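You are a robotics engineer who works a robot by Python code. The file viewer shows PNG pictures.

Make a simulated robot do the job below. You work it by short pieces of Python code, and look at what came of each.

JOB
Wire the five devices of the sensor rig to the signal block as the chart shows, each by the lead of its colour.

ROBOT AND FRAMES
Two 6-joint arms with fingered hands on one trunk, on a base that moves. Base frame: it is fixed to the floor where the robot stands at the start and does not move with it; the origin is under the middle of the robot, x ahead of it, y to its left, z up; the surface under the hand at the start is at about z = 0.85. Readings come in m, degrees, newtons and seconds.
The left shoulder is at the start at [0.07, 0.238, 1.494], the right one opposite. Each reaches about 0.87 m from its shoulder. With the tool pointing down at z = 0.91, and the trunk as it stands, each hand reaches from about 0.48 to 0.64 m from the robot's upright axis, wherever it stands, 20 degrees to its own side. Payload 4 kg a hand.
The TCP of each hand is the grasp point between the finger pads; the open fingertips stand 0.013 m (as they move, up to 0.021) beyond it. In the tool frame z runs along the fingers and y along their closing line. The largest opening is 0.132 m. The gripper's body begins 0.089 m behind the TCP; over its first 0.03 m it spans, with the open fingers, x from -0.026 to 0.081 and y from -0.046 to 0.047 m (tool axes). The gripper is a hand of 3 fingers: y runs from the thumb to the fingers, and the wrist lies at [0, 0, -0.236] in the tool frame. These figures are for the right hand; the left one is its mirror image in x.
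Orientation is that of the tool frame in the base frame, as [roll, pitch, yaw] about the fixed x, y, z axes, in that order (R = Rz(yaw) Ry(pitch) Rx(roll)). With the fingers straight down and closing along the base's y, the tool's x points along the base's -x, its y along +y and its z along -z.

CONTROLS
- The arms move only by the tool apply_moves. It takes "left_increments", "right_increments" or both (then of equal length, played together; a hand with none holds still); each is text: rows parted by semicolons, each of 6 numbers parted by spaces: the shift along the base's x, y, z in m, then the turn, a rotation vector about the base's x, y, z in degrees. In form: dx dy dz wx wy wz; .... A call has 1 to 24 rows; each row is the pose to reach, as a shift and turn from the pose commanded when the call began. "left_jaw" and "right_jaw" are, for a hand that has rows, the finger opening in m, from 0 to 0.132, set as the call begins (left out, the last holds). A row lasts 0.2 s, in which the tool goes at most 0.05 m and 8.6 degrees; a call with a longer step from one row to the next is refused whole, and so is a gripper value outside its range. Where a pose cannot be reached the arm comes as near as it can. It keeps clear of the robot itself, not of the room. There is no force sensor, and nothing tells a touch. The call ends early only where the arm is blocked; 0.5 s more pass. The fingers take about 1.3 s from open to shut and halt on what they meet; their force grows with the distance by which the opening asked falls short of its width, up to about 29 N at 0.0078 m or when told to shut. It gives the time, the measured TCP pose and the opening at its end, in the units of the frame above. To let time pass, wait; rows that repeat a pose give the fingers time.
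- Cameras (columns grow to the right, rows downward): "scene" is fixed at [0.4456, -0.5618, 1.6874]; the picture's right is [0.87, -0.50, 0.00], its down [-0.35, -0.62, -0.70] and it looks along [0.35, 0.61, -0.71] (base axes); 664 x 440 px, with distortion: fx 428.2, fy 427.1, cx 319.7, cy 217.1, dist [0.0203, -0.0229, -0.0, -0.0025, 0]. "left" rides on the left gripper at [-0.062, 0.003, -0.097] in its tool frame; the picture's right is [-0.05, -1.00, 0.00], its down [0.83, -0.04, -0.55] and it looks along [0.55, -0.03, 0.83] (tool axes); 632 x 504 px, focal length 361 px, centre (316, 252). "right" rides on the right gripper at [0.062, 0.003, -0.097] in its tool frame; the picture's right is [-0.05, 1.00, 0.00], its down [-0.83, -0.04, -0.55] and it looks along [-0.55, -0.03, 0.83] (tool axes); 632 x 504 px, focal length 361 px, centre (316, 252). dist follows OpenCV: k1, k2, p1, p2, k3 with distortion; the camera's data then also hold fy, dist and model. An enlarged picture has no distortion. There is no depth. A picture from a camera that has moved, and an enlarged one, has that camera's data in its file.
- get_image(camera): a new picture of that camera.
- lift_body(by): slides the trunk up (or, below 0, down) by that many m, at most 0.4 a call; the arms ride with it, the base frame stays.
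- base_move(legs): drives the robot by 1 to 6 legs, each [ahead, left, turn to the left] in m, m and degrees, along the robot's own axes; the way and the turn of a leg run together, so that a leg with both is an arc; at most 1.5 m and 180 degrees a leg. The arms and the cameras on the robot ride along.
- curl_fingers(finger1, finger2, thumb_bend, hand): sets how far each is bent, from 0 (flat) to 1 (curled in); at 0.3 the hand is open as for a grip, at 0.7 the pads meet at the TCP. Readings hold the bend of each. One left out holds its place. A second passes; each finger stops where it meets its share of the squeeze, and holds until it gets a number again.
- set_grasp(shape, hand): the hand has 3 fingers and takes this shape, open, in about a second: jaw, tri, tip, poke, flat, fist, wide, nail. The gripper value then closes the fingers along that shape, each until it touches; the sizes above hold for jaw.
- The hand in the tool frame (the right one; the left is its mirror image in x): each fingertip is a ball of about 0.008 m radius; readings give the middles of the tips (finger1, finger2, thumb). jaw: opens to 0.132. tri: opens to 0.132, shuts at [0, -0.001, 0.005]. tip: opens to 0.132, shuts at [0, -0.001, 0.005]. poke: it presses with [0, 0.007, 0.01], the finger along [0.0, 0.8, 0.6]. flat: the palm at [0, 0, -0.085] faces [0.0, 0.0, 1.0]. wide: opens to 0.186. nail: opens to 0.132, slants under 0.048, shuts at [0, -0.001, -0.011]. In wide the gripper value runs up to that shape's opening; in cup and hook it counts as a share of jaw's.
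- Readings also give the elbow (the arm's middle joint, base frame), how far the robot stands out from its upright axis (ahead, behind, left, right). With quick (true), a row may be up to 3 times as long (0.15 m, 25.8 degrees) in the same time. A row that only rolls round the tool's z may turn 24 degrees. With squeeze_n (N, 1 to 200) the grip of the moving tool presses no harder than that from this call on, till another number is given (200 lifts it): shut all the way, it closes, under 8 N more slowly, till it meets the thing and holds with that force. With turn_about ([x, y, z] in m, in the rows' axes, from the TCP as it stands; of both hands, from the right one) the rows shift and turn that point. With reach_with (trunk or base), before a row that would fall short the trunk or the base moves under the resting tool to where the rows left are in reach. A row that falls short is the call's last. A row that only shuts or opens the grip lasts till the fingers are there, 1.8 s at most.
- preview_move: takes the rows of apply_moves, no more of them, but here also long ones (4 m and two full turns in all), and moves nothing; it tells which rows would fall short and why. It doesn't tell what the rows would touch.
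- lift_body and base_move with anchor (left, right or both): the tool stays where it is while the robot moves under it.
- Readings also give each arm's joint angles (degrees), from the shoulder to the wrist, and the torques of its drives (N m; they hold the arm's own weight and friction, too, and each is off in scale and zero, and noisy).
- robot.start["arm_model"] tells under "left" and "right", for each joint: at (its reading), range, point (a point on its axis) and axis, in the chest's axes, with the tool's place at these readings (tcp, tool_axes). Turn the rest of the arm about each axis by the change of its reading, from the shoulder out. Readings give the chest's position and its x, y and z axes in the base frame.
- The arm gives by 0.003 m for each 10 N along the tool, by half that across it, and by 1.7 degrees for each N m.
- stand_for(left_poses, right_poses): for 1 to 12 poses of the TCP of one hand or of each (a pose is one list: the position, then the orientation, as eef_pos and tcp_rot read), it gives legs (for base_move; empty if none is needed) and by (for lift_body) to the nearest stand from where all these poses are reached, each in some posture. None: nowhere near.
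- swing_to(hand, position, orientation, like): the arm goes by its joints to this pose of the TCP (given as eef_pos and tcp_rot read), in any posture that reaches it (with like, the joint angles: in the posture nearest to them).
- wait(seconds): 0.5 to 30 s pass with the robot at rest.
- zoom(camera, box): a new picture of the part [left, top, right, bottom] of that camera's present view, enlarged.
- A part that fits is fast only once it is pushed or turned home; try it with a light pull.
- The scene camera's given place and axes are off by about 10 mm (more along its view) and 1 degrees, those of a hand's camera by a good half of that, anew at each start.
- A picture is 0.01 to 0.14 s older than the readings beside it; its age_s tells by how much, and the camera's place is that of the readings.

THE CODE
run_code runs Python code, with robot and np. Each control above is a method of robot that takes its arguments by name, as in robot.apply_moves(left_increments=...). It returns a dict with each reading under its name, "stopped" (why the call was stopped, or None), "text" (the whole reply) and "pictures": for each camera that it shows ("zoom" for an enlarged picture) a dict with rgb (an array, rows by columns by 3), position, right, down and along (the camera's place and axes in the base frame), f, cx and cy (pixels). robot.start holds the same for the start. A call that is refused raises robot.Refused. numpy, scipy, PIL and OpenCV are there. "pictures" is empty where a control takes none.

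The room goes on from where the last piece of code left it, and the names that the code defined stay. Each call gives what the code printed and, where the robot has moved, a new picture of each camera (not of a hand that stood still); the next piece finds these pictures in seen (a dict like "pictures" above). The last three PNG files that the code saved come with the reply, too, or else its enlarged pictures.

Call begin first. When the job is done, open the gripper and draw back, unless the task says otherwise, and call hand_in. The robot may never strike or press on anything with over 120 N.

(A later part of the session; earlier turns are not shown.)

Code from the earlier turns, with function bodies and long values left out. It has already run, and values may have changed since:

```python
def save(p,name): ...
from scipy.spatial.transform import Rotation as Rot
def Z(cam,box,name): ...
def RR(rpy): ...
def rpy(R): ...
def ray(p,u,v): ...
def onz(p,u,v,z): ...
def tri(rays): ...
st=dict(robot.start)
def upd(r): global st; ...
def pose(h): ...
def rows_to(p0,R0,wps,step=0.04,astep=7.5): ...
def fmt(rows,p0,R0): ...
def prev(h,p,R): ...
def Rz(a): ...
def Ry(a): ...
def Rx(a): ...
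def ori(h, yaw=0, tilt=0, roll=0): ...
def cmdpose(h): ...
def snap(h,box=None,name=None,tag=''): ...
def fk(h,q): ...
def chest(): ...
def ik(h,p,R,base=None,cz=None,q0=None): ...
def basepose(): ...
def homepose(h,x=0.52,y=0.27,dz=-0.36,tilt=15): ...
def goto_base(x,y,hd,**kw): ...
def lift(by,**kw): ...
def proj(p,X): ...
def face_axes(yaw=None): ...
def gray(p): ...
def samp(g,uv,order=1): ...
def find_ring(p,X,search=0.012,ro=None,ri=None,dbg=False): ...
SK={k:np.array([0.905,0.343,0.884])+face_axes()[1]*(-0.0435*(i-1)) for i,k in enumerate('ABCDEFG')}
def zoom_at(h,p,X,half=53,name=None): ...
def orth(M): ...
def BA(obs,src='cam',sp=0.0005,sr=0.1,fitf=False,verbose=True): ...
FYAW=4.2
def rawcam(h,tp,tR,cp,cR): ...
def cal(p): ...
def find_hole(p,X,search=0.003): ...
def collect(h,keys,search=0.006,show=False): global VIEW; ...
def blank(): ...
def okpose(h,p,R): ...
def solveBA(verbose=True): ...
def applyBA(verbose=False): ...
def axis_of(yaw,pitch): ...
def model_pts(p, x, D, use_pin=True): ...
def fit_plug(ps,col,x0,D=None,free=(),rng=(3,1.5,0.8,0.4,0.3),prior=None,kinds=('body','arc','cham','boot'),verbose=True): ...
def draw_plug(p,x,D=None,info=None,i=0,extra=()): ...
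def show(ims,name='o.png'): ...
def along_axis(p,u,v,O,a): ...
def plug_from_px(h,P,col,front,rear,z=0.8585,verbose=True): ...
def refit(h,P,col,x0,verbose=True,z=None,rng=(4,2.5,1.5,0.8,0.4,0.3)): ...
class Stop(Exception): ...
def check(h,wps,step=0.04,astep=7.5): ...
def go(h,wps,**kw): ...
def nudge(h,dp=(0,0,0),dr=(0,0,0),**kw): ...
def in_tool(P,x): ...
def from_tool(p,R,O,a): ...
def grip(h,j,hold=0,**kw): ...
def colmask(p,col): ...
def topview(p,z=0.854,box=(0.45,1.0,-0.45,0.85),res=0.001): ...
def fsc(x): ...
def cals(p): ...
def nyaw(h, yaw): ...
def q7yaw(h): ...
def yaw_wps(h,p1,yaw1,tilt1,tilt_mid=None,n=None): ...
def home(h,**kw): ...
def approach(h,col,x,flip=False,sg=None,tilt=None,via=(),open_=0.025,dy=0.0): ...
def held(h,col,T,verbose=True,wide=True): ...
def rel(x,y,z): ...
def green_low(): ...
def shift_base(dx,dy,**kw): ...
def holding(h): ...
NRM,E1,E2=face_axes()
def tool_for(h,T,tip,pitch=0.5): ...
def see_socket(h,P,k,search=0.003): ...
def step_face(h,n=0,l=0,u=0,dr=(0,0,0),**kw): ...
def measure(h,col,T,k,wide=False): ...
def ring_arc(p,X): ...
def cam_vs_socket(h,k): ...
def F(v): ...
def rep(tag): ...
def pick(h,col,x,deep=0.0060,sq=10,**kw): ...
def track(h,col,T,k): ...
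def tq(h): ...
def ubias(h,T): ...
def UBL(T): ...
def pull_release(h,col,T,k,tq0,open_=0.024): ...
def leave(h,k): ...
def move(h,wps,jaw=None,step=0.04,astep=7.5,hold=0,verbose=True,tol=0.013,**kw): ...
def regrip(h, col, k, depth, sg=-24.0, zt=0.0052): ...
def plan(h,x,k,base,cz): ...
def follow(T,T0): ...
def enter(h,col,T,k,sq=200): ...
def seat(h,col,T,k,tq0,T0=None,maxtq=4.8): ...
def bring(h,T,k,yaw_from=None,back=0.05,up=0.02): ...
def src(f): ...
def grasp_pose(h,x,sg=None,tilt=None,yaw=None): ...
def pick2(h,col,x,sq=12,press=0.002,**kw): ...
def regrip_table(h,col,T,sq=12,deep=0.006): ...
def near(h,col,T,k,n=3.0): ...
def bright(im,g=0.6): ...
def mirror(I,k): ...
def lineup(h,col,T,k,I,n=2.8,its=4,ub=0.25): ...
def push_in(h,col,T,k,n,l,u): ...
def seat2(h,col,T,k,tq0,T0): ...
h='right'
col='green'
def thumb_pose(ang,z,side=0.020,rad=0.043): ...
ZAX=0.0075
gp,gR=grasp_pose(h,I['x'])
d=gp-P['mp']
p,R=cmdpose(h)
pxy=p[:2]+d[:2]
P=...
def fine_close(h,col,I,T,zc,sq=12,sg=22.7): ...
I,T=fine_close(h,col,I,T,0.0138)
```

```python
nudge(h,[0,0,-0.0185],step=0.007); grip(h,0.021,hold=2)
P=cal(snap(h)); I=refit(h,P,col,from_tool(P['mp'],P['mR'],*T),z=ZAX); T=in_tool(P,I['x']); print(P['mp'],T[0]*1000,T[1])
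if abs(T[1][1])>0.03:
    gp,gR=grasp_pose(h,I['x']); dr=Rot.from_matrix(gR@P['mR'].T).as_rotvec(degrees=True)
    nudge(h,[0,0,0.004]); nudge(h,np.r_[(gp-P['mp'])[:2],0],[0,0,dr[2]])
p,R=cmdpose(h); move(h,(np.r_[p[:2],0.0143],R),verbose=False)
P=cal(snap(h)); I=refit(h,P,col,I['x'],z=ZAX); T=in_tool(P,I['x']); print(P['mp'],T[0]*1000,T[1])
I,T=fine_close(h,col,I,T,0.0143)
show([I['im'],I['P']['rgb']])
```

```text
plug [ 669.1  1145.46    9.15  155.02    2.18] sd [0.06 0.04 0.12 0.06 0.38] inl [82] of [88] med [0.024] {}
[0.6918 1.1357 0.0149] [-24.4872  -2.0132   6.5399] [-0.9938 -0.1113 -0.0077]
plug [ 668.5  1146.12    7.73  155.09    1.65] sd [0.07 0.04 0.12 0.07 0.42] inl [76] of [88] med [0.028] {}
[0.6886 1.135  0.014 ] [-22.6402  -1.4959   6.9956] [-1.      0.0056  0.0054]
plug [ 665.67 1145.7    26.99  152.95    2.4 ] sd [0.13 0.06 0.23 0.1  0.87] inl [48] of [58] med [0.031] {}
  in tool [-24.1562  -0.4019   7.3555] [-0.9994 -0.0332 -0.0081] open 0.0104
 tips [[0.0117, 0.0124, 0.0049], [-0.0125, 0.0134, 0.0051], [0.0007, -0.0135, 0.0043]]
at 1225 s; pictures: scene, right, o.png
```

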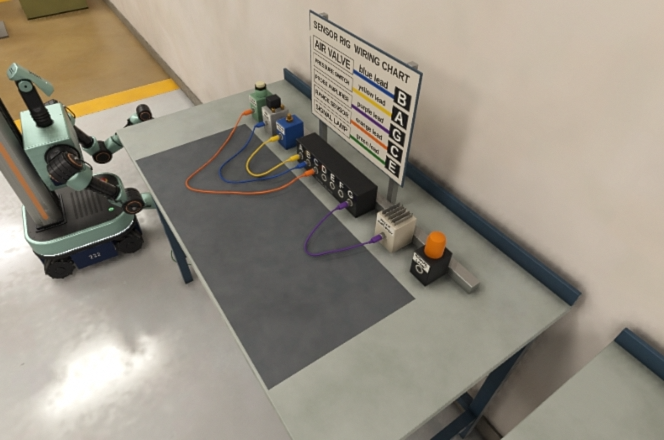

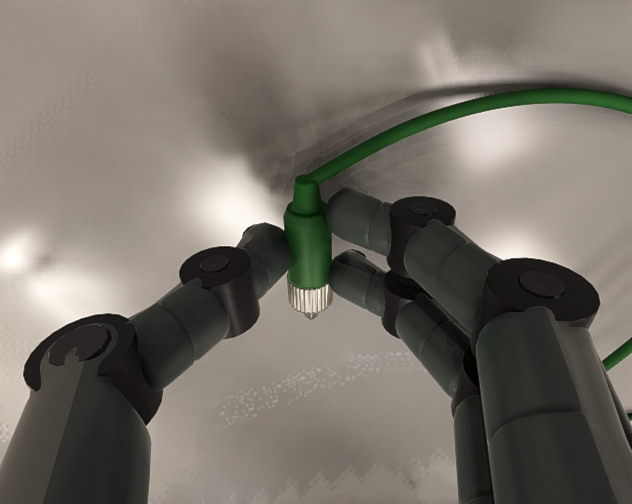

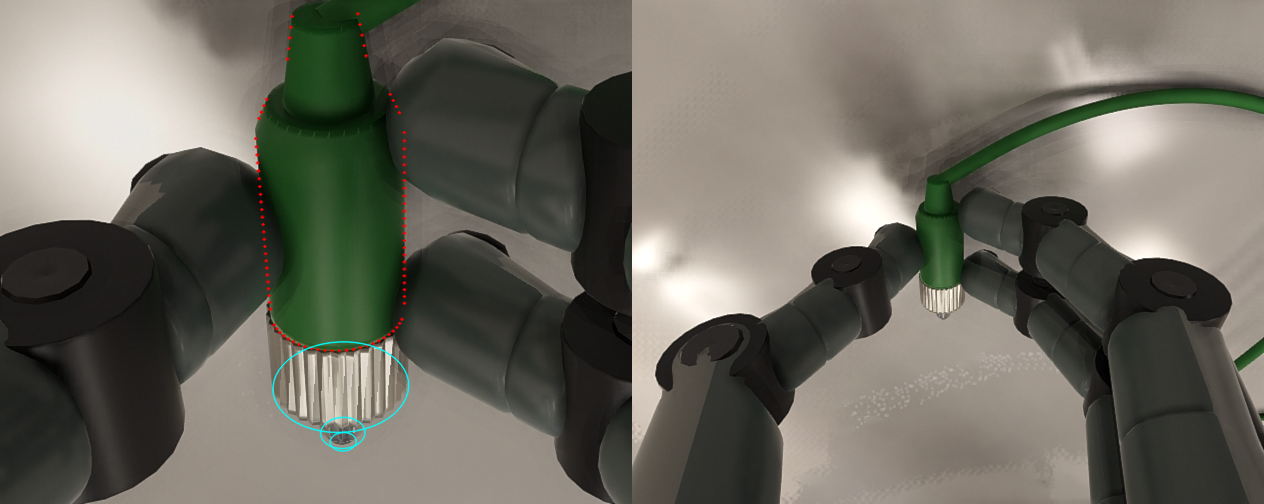

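```python
ZAX=0.8585
go(h,yaw_wps(h,[0.69,1.125,0.13],-190,2),step=0.02,verbose=False); holding(h)
go(h,yaw_wps(h,[0.69,1.11,0.17],-90,0),step=0.02,astep=7.5,verbose=False); holding(h)
go(h,yaw_wps(h,[0.69,1.10,0.24],0,14),step=0.02,astep=7.5); holding(h)
go(h,[(np.array([0.70,1.09,0.40]),ori(h,0,42)),(np.array([0.715,1.08,0.58]),ori(h,0,66))],step=0.02,astep=6); holding(h)
z1=snap('scene',[90,120,250,300])
I,T=held(h,col,T)
show([z1['rgb'],I['im']])
```

```text
right at [0.6896 1.0989 0.24  ] err mm [-0.4 -1.1  0. ] open 0.0103 q [20.1, 0.9, 0.0, 102.8, 0.7, -108.7, -90.1]
right at [0.7153 1.078  0.5801] err mm [ 0.3 -2.   0.1] open 0.0099 q [34.6, 12.8, 0.0, 136.0, 11.0, -103.5, -80.6]
plug [ 732.09 1077.67  599.48   -6.18   67.53] sd [0.23 0.05 0.15 0.31 0.85] inl [48] of [57] med [0.03] {}
  in tool [-24.5248  -0.7307   7.4548] [-0.9987 -0.0436 -0.0279] open 0.0099
at 1238 s; pictures: scene, right, o.png
```

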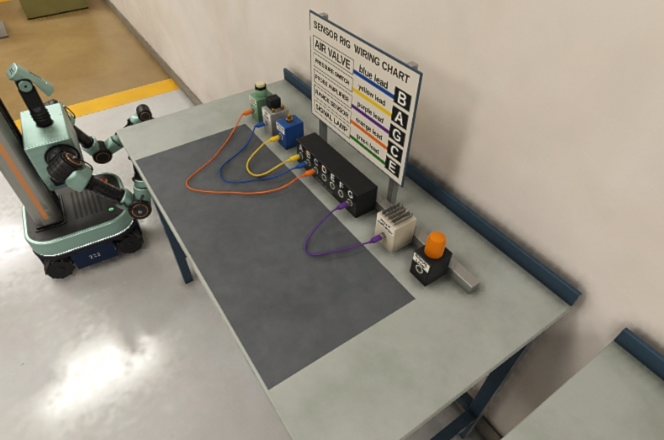

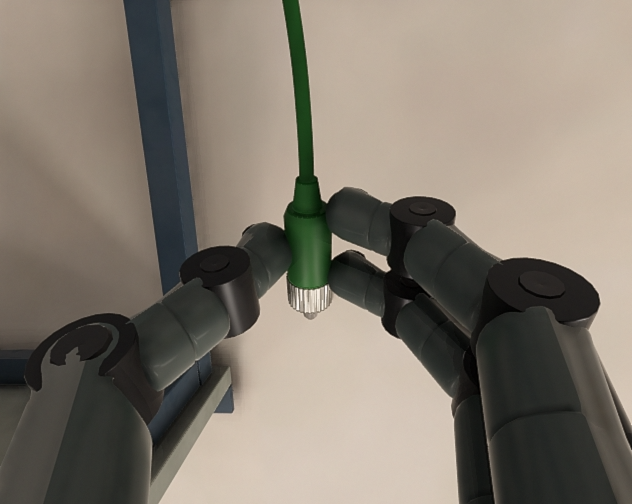

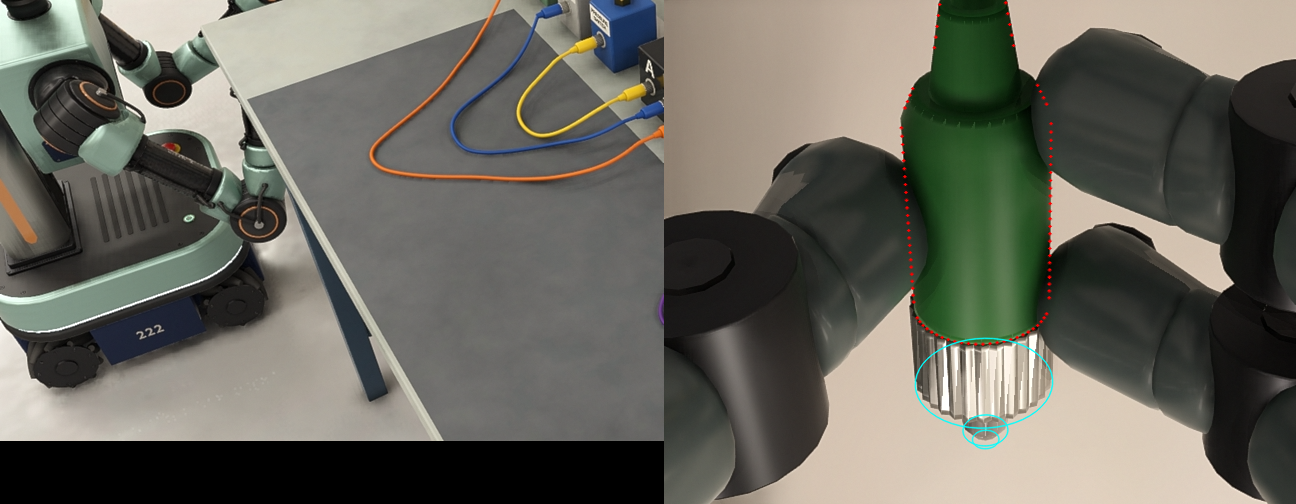

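```python
go(h,[(np.array([0.72,1.095,0.69]),ori(h,0,77)),(np.array([0.715,1.095,0.79]),ori(h,0,86))],step=0.014,astep=6); holding(h)
print(st['right_elbow'],st['stands out'])
assert st['right_elbow'][1]>1.0
lift(0.4); holding(h); z1=snap('scene',[60,0,300,200])
lift(0.4); holding(h)
lift(min(0.08,st['trunk travel left (down, up)'][1]-0.003)); holding(h)
z2=snap('scene',[60,0,300,200]); print(pose(h)[0])
I,T=held(h,col,T)
show([z1['rgb'],z2['rgb'],I['im']])
```

```text
right at [0.7163 1.0937 0.7904] err mm [ 1.3 -1.3  0.4] open 0.0102 q [62.1, 4.4, 0.0, 128.8, 4.1, -104.4, -87.4]
[0.51, 1.0829, 0.4906] [0.592, 0.252, 0.347, 0.312]
lift None [0.1453, 1.3423, 1.0104]
lift None [0.1458, 1.3425, 1.4131]
lift None [0.1461, 1.3429, 1.4907]
[0.7157 1.0933 1.6671]
plug [ 725.42 1093.03 1691.51  -46.14   86.72] sd [ 0.24  0.05  0.14 10.13  0.61] inl [49] of [54] med [0.03] {}
  in tool [-24.5752  -0.6213   7.5335] [-0.9986 -0.0456 -0.0275] open 0.0097
at 1257 s; pictures: scene, right, left, o.png
```

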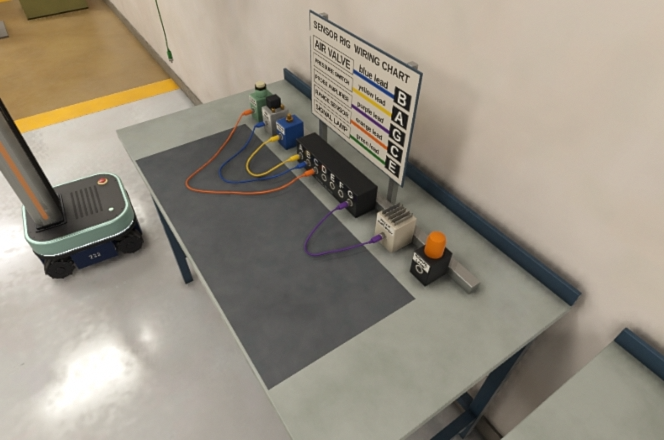

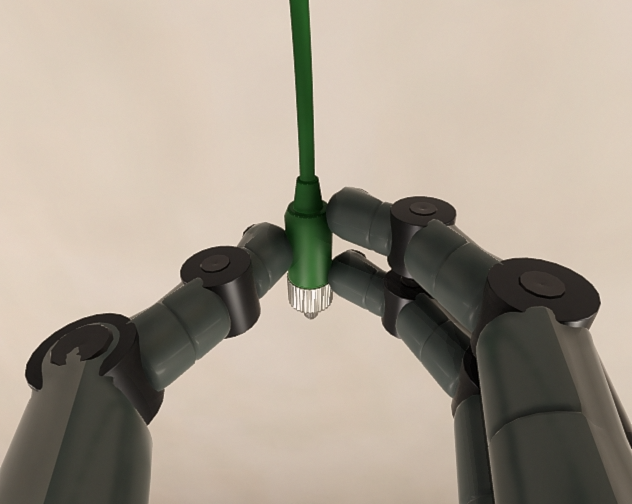

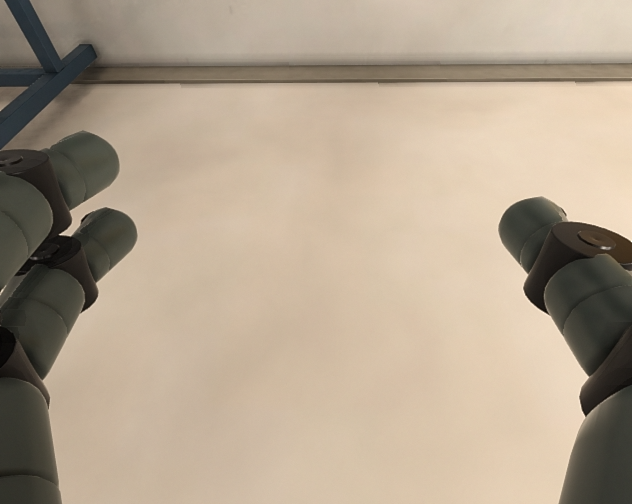

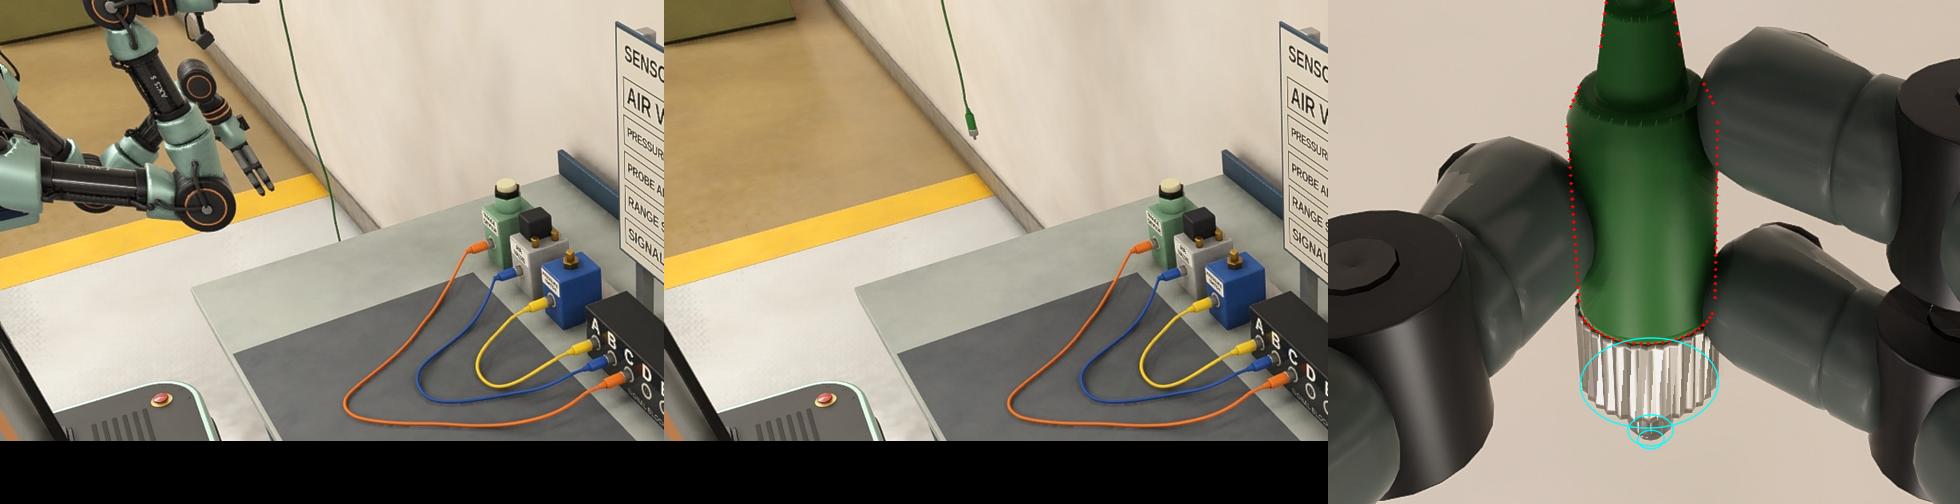

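```python
goto_base(0.075,0.36,4); holding(h)
upd(robot.wait(seconds=1.0))
z1=snap('scene',[130,60,460,340]); print(pose(h)[0],st[h+'_opening'])
I,T=held(h,col,T)
show([z1['rgb'],I['im']])
```

```text
base None [0.0847, 0.3844, 5.0] [0.0874, 0.3855, 1.4896]
[0.6782 0.1886 1.6681] 0.0097
plug [ 687.18  188.31 1691.97  -38.54   86.73] sd [0.24 0.05 0.12 9.89 0.63] inl [48] of [57] med [0.031] {}
  in tool [-24.4864  -0.5517   7.5167] [-0.9986 -0.0443 -0.0276] open 0.0097
at 1265 s; pictures: scene, right, left, o.png
```

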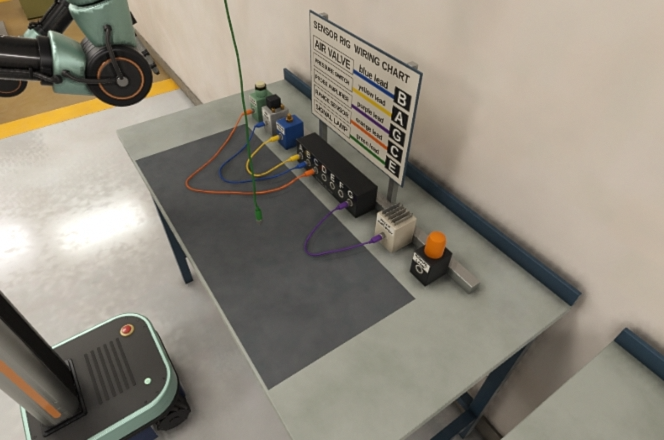

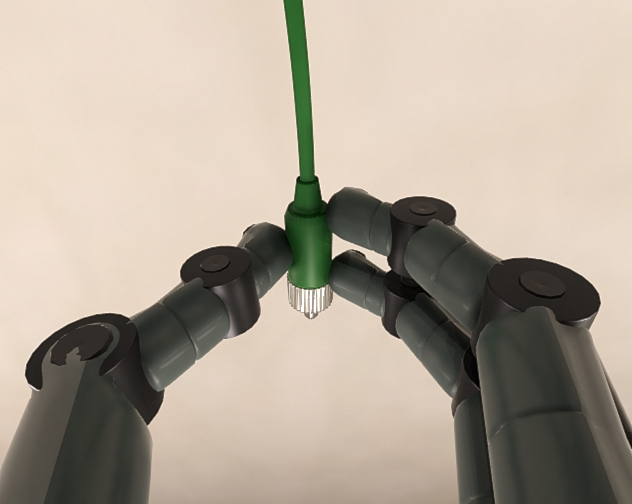

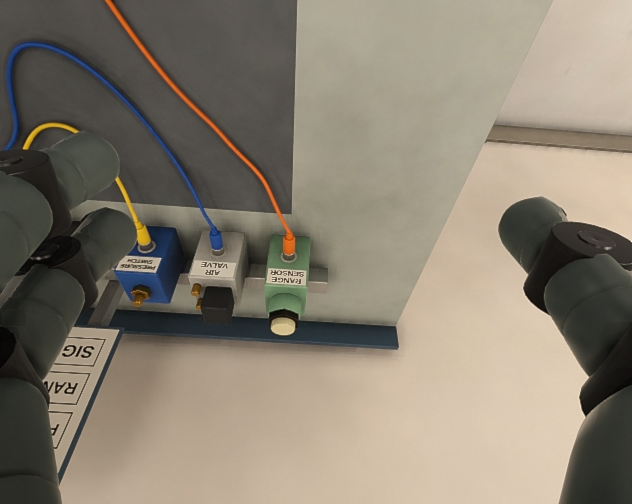

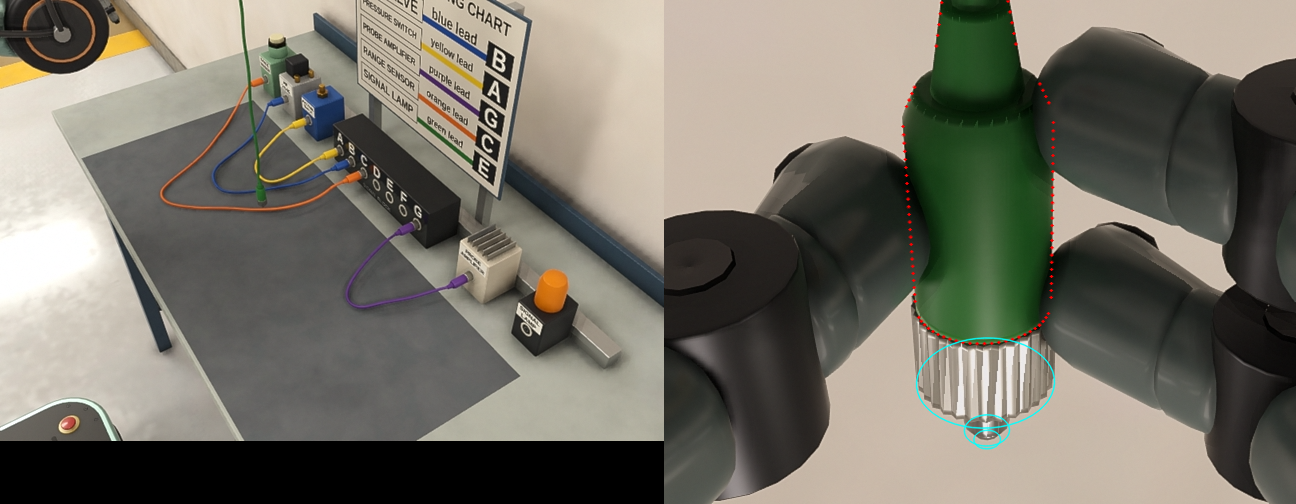

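```python
k='lamp'
R=ori(h,FYAW,2); ip=SK[k]-NRM*0.012+[0,0,0.007]
for b,cz in [((0.25,0.05,4),1.30),((0.26,0.05,4),1.32),((0.25,0.0,12),1.32),((0.25,-0.03,15),1.34)]:
    print(b,cz,ik(h,ip,R,b,cz),ik(h,ip+[-0.08,0,0.03],R,b,cz))
go(h,[(np.array([0.665,0.165,1.55]),ori(h,4,78))],step=0.012,astep=6); holding(h)
z1=snap('scene',[160,120,460,360])
go(h,[(np.array([0.655,0.10,1.45]),ori(h,4,68)),(np.array([0.65,0.05,1.35]),ori(h,4,56))],step=0.012,astep=6); holding(h)
z2=snap('scene',[160,120,460,360])
show([z1['rgb'],z2['rgb']])
```

```text
(0.25, 0.05, 4) 1.3 (array([ 52.,  -0.,  45.,  -0., -95., -90.]), 0.0) (array([  35.,   -1.,   80.,   -1., -113.,  -90.]), 0.0)
(0.26, 0.05, 4) 1.32 (array([ 48.,  -0.,  48.,  -0., -94., -90.]), 0.0) (array([  32.,   -1.,   81.,   -1., -112.,  -90.]), 0.0)
(0.25, 0.0, 12) 1.32 (array([ 44.,   4.,  56.,   3., -98., -85.]), 0.0) (array([  29.,    3.,   86.,    3., -113.,  -83.]), 0.0)
(0.25, -0.03, 15) 1.34 (array([ 41.,   5.,  56.,   3., -96., -82.]), 0.0) (array([  27.,    3.,   86.,    3., -111.,  -80.]), 0.0)
right at [0.6629 0.1652 1.5497] err mm [-2.1  0.2 -0.3] open 0.0097 q [43.4, 17.0, 0.0, 139.5, 13.2, -103.2, -76.9]
right hand would fall short: row 2 (row 2: the arm can't take that pose from this posture; short by 0.095 m and 10.0 degrees; the last pose is in reach with the trunk moved by -0.15 m; with reach_with the robot looks for a place from which the rows are in reach)
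right fingertips at the last pose, as now bent (base frame): [[0.645, 0.062, 1.337], [0.658, 0.063, 1.357], [0.653, 0.036, 1.348]]
Traceback (most recent call last):
  File "code157", line 8, in <module>
    go(h,[(np.array([0.655,0.10,1.45]),ori(h,4,68)),(np.array([0.65,0.05,1.35]),ori(h,4,56))],step=0.012,astep=6); holding(h)
    ~~^^^^^^^^^^^^^^^^^^^^^^^^^^^^^^^^^^^^^^^^^^^^^^^^^^^^^^^^^^^^^^^^^^^^^^^^^^^^^^^^^^^^^^^^^^^^^^^^^^^^^^^^^^^
  File "code23", line 11, in go
    if not ok: print(t); raise Stop('unreachable')
                         ^^^^^^^^^^^^^^^^^^^^^^^^^
Stop: unreachable
at 1273 s; pictures: scene, right, 2469_zoom.png
```

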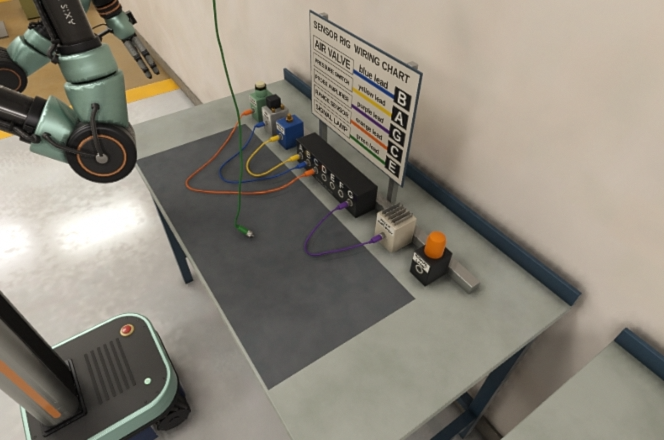

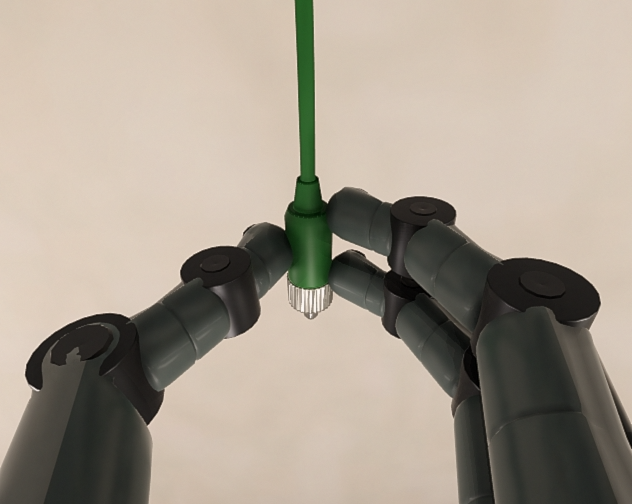

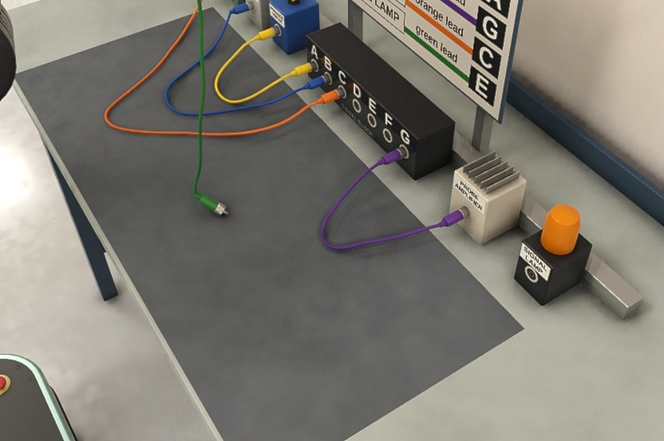

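```python
shift_base(0.01,-0.13); holding(h)
z1=snap('scene',[160,120,460,360])
lift(-0.07); shift_base(0.0,-0.10); holding(h)
lift(-0.09); holding(h)
z2=snap('scene',[160,120,460,360]); print(pose(h)[0],st[h+'_opening'])
show([z1['rgb'],z2['rgb']])
```

```text
base None [0.0914 0.2551 5.    ]
lift None [0.0974, 0.2545, 1.42]
base None [0.0931 0.1545 5.2   ]
lift None [0.0973, 0.1528, 1.3299]
[ 0.6715 -0.0676  1.3894] 0.0091
at 1282 s; pictures: scene, right, left, o.png
```

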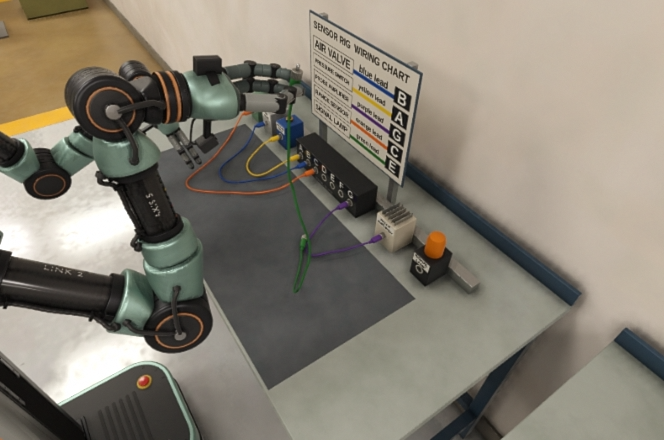

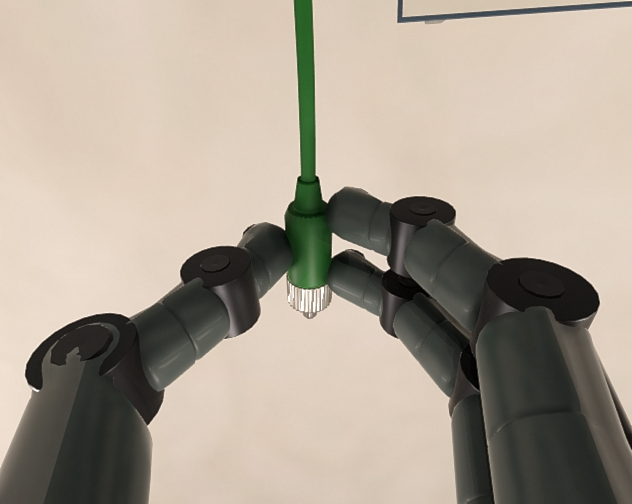

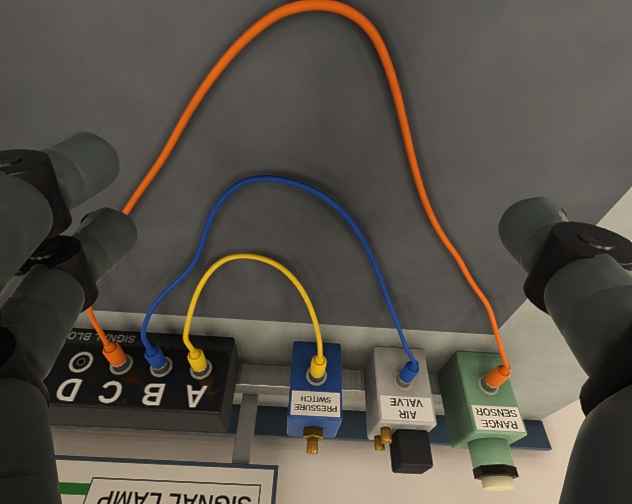

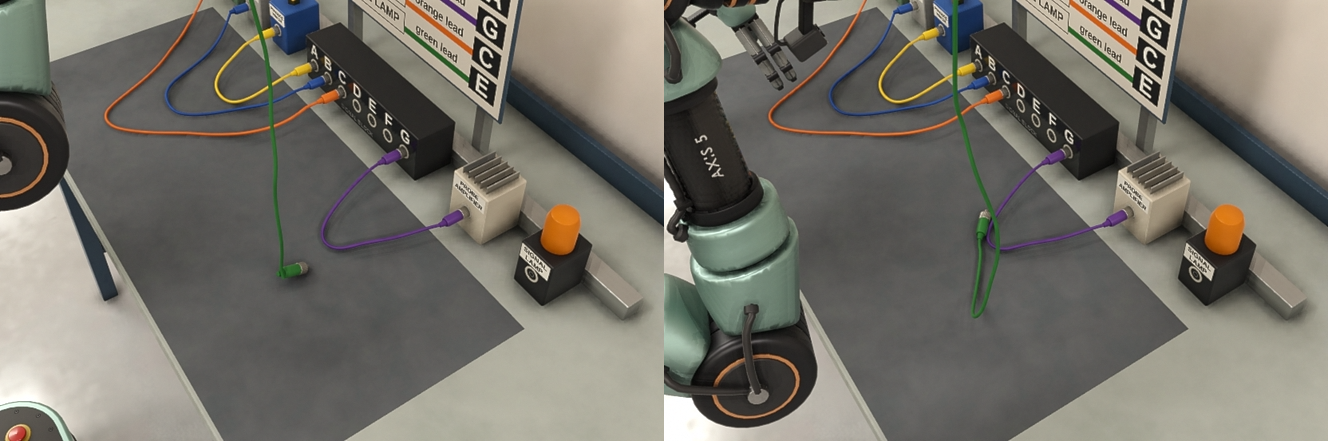

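```python
shift_base(-0.075,0.0); lift(0.115); holding(h)
z1=snap('scene',[160,120,460,360])
shift_base(0.0,-0.09); holding(h)
lift(-0.115); holding(h)
z2=snap('scene',[160,120,460,360]); print(pose(h)[0],st[h+'_opening'])
I,T=held(h,col,T)
show([z1['rgb'],z2['rgb']])
```

```text
base None [0.0196 0.1571 5.1   ]
lift None [0.0212, 0.1538, 1.4451]
base None [0.0213 0.0667 5.3   ]
lift None [0.022, 0.0646, 1.3303]
[ 0.5997 -0.1551  1.3909] 0.0079
plug [ 611.57 -156.11 1413.18  -14.82   79.16] sd [0.23 0.06 0.13 1.36 0.75] inl [51] of [54] med [0.033] {}
  in tool [-24.6335  -1.1701   7.7134] [-0.9977 -0.0618 -0.0271] open 0.0079
at 1292 s; pictures: scene, right, left, o.png
```

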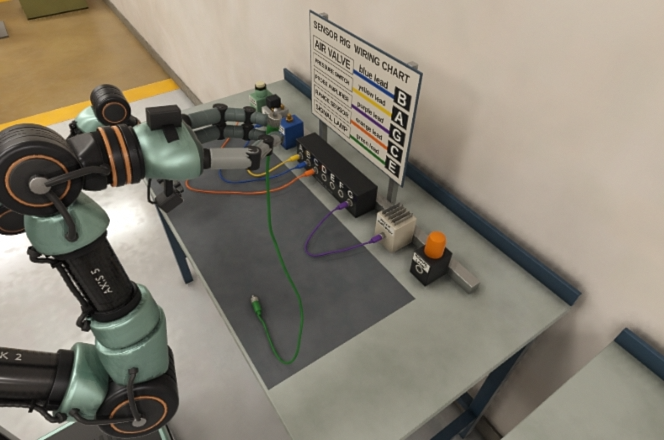

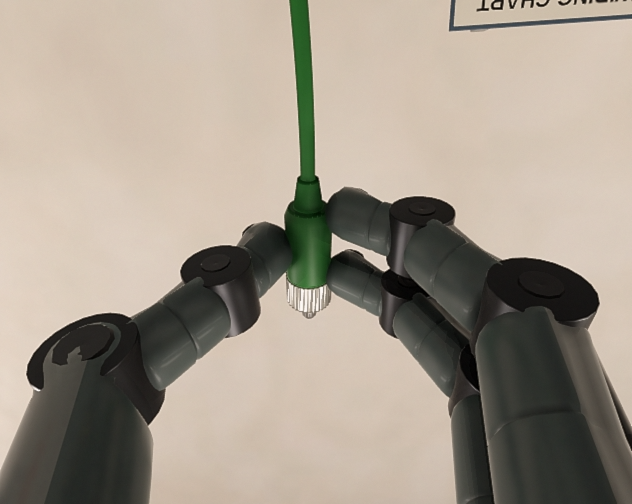

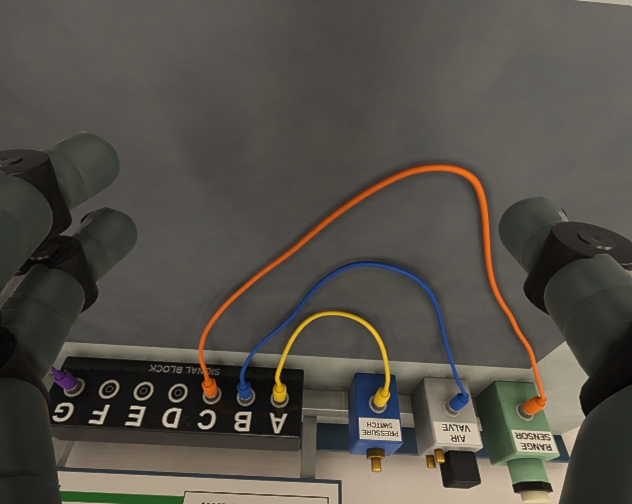

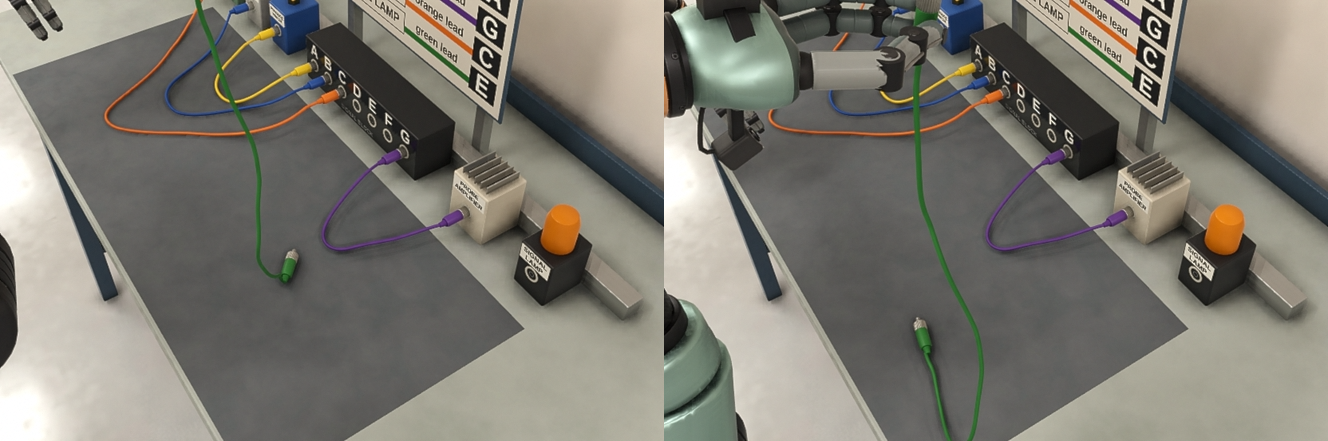

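```python
shift_base(0.135,0.0); holding(h)
go(h,[(np.array([0.76,-0.15,1.20]),ori(h,4,50)),(np.array([0.76,-0.145,1.02]),ori(h,4,22)),(np.array([0.76,-0.14,0.895]),ori(h,4,2))],step=0.018,astep=7); holding(h)
z1=snap('scene',[200,180,500,420])
I,T=held(h,col,T)
show([z1['rgb'],I['im']])
```

```text
base None [0.1553 0.0639 5.3   ]
right at [ 0.7574 -0.1412  0.8973] err mm [-2.6 -1.2  2.3] open 0.008 q [31.0, 2.6, 0.0, 75.9, 2.2, -104.7, -89.7]
plug [ 781.67 -141.21  889.99    0.24    2.89] sd [0.11 0.05 0.19 0.11 0.68] inl [47] of [56] med [0.027] {}
  in tool [-24.2553  -1.3006   7.925 ] [-0.9975 -0.0698 -0.0133] open 0.008
at 1305 s; pictures: scene, right, left, o.png
```

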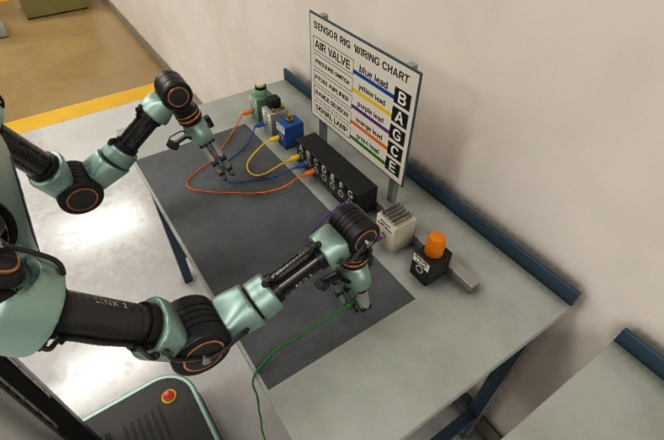

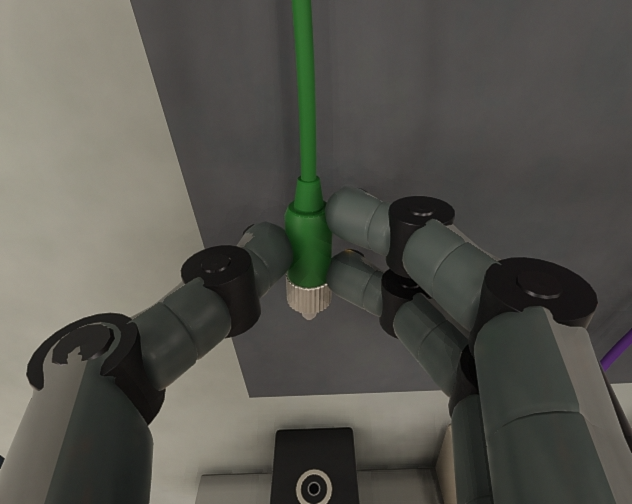

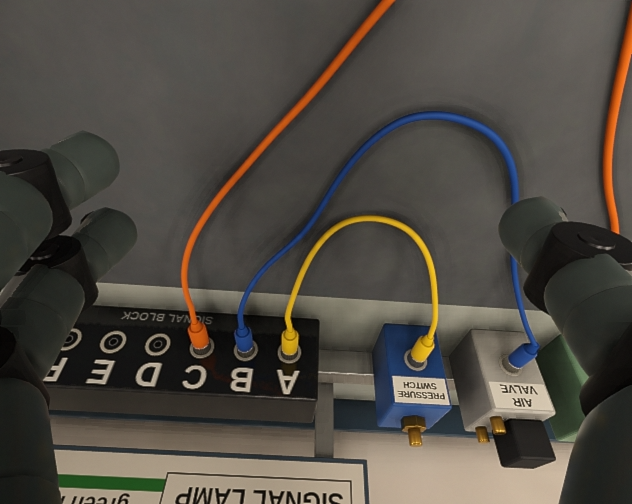

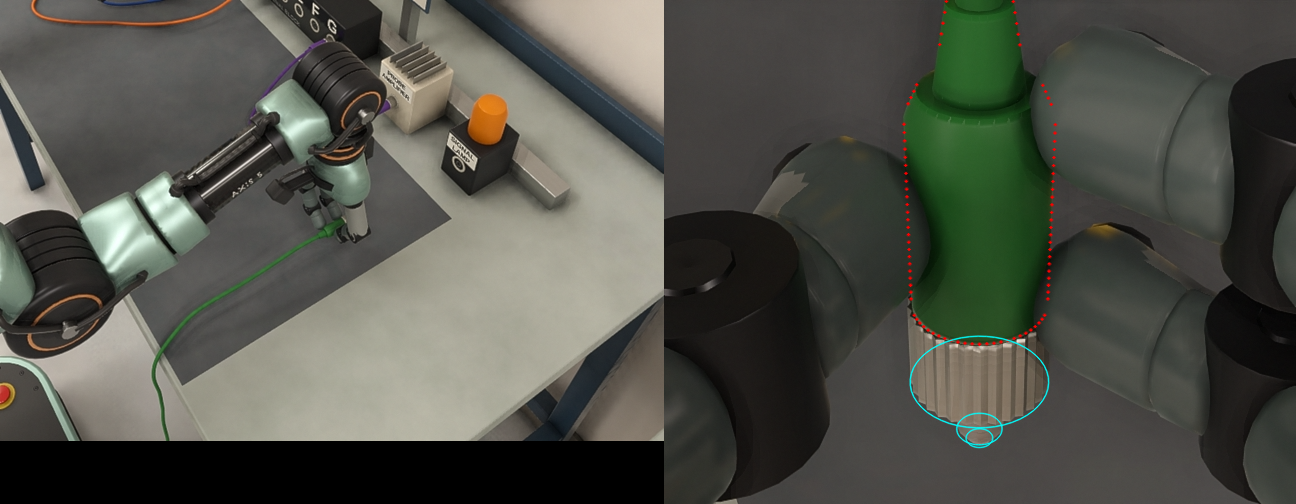

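```python
print(st[h+'_fingertips'])
p,R=homepose('left',x=0.50,y=0.29,dz=-0.29,tilt=25); go('left',[(p,R)],verbose=False)
go(h,[(np.array([0.765,-0.15,0.925]),ori(h,6,2))],step=0.015,verbose=False)
goto_base(0.255,0.05,5.3); holding(h); lift(-0.02); holding(h)
I,T=held(h,col,T)
bring(h,T,k,back=0.012,up=0.005)
I,T=near(h,col,T,k); m=mirror(I,k)
print(st[h+'_opening'],st[h+'_fingertips'])
show([bright(I['z']['rgb']),I['im']])
```

```text
[[0.0126, 0.013, 0.0051], [-0.0113, 0.012, 0.0052], [0.0001, -0.0143, 0.0038]]
base None [0.2552, 0.0472, 5.0] [0.2569, 0.0489, 1.3299]
lift None [0.2565, 0.0488, 1.3126]
plug [ 890.78 -162.51  899.9     2.23    2.85] sd [0.11 0.07 0.19 0.13 0.65] inl [47] of [55] med [0.028] {}
  in tool [-24.513   -1.22     8.0378] [-0.9974 -0.0705 -0.0145] open 0.0079
right at [ 0.8935 -0.1401  0.9008] err mm [1.6 1.5 1.7] open 0.0089 q [41.3, 1.2, 0.0, 62.6, 1.1, -104.0, -93.3]
hole-tip n,l,u [17.3  -0.87 -1.01] ring yaw,pitch [ 0.5 -0.1] inl [47] T [-24.1  -1.4   8.4] | hole-SK [-1.   0.2  0.3] r 3.27 70 | ring (np.float64(9.828), 83)
hole-tip n,l,u [8.38 1.9  1.93] ring yaw,pitch [-0.2 -0.6] inl [49] T [-24.3  -1.4   8.2] | hole-SK [-0.4  0.3 -0. ] r 3.26 70 | ring (np.float64(9.768), 79)
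t 1319.9 read n,l,u [ 4.74 -1.66  2.1 ] image n0,l 6.15 -1.60 yaw,pitch [-0.1 -0.6] inl [48] T [-24.4  -1.2   8.4] lag [-0.2 -0.7  0.5] tq [16.36, -1.12, -0.81, 6.76, -0.04, 0.1]
   mirror: u 1.72 n 3.96 px 165 239 222 bg 29
0.0091 [[0.0126, 0.013, 0.0051], [-0.0113, 0.012, 0.0052], [0.0005, -0.0151, 0.0046]]
at 1320 s; pictures: scene, right, left, o.png
```

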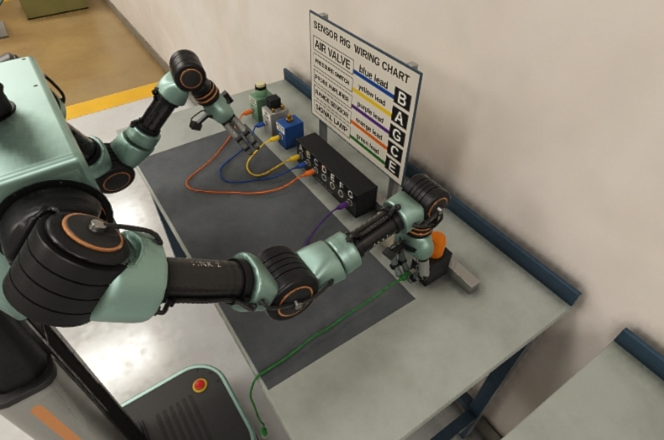

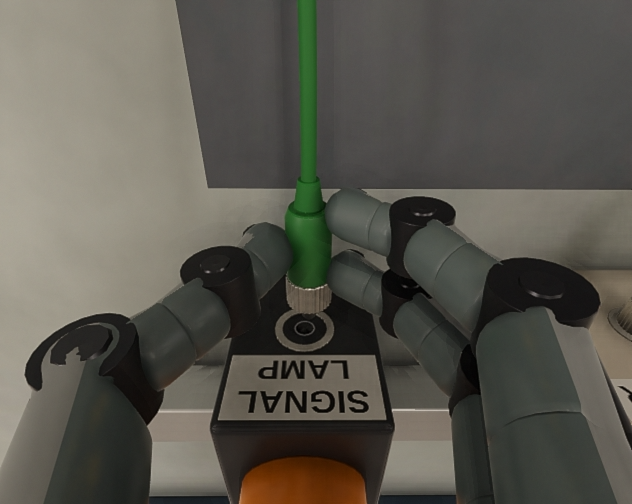

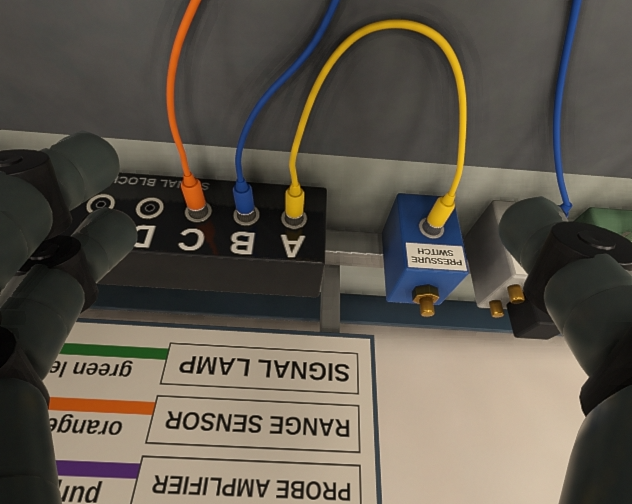

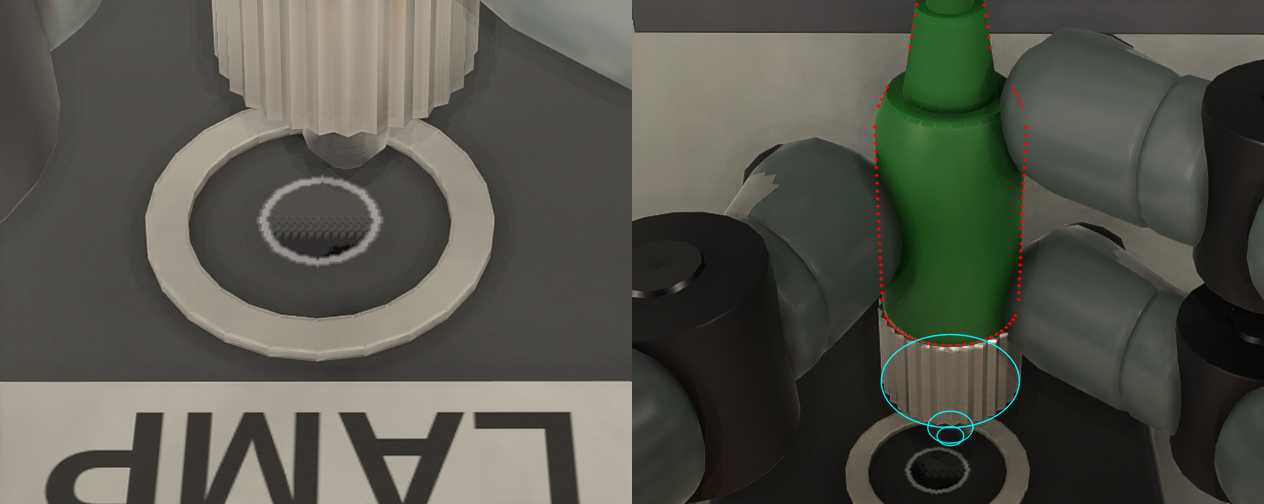

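```python
ims=[]
step_face(h,1.5,-0.9,0.7,hold=1); holding(h); I,T=track(h,col,T,k); ims.append(bright(I['z']['rgb'],0.45))
for it in range(3):
    l=I['l0'] if np.isfinite(I['l0']) else I['e'][1]*0.6; u=I['e'][2]-0.9; n=I['e'][0]
    if abs(l)<0.6 and -0.25<u<0.75 and n<3.6: break
    step_face(h,np.clip(n-2.8,-1,1.5),np.clip(l,-1,1)*0.55,np.clip((u-0.25)*0.7,-1,1),hold=1); holding(h); I,T=track(h,col,T,k); ims.append(bright(I['z']['rgb'],0.45))
show(ims[-2:])
```

```text
t 1321.0 read n,l,u [ 4.46 -0.73  1.3 ] image n0,l 4.60 -0.65 yaw,pitch [-0.  -0.3] inl [48] T [-24.4  -1.3   8.1] lag [ 1.  -0.7  0.7] tq [17.43, -0.31, -1.09, 6.26, 0.0, 0.26]
t 1321.5 read n,l,u [ 1.53 -0.43  0.62] image n0,l 2.45 -0.30 yaw,pitch [-0.1 -0.6] inl [47] T [-24.3  -1.3   8.3] lag [-0.5 -0.8 -0.1] tq [17.57, -0.23, -0.91, 6.79, -0.04, 0.27]
t 1322.7 read n,l,u [2.47 0.53 2.32] image n0,l 3.69 0.01 yaw,pitch [-0.5  0. ] inl [48] T [-24.4  -1.5   7.9] lag [-0.4 -0.2  1.8] tq [16.57, -0.71, -0.82, 6.57, -0.04, 0.29]
t 1323.3 read n,l,u [ 1.62 -0.21  1.43] image n0,l 2.06 -0.05 yaw,pitch [-0.4  0.3] inl [50] T [-24.5  -1.5   7.8] lag [-1.6 -0.9  1.7] tq [16.85, -0.6, -0.67, 6.71, -0.04, 0.14]
at 1323 s; pictures: scene, o.png
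```

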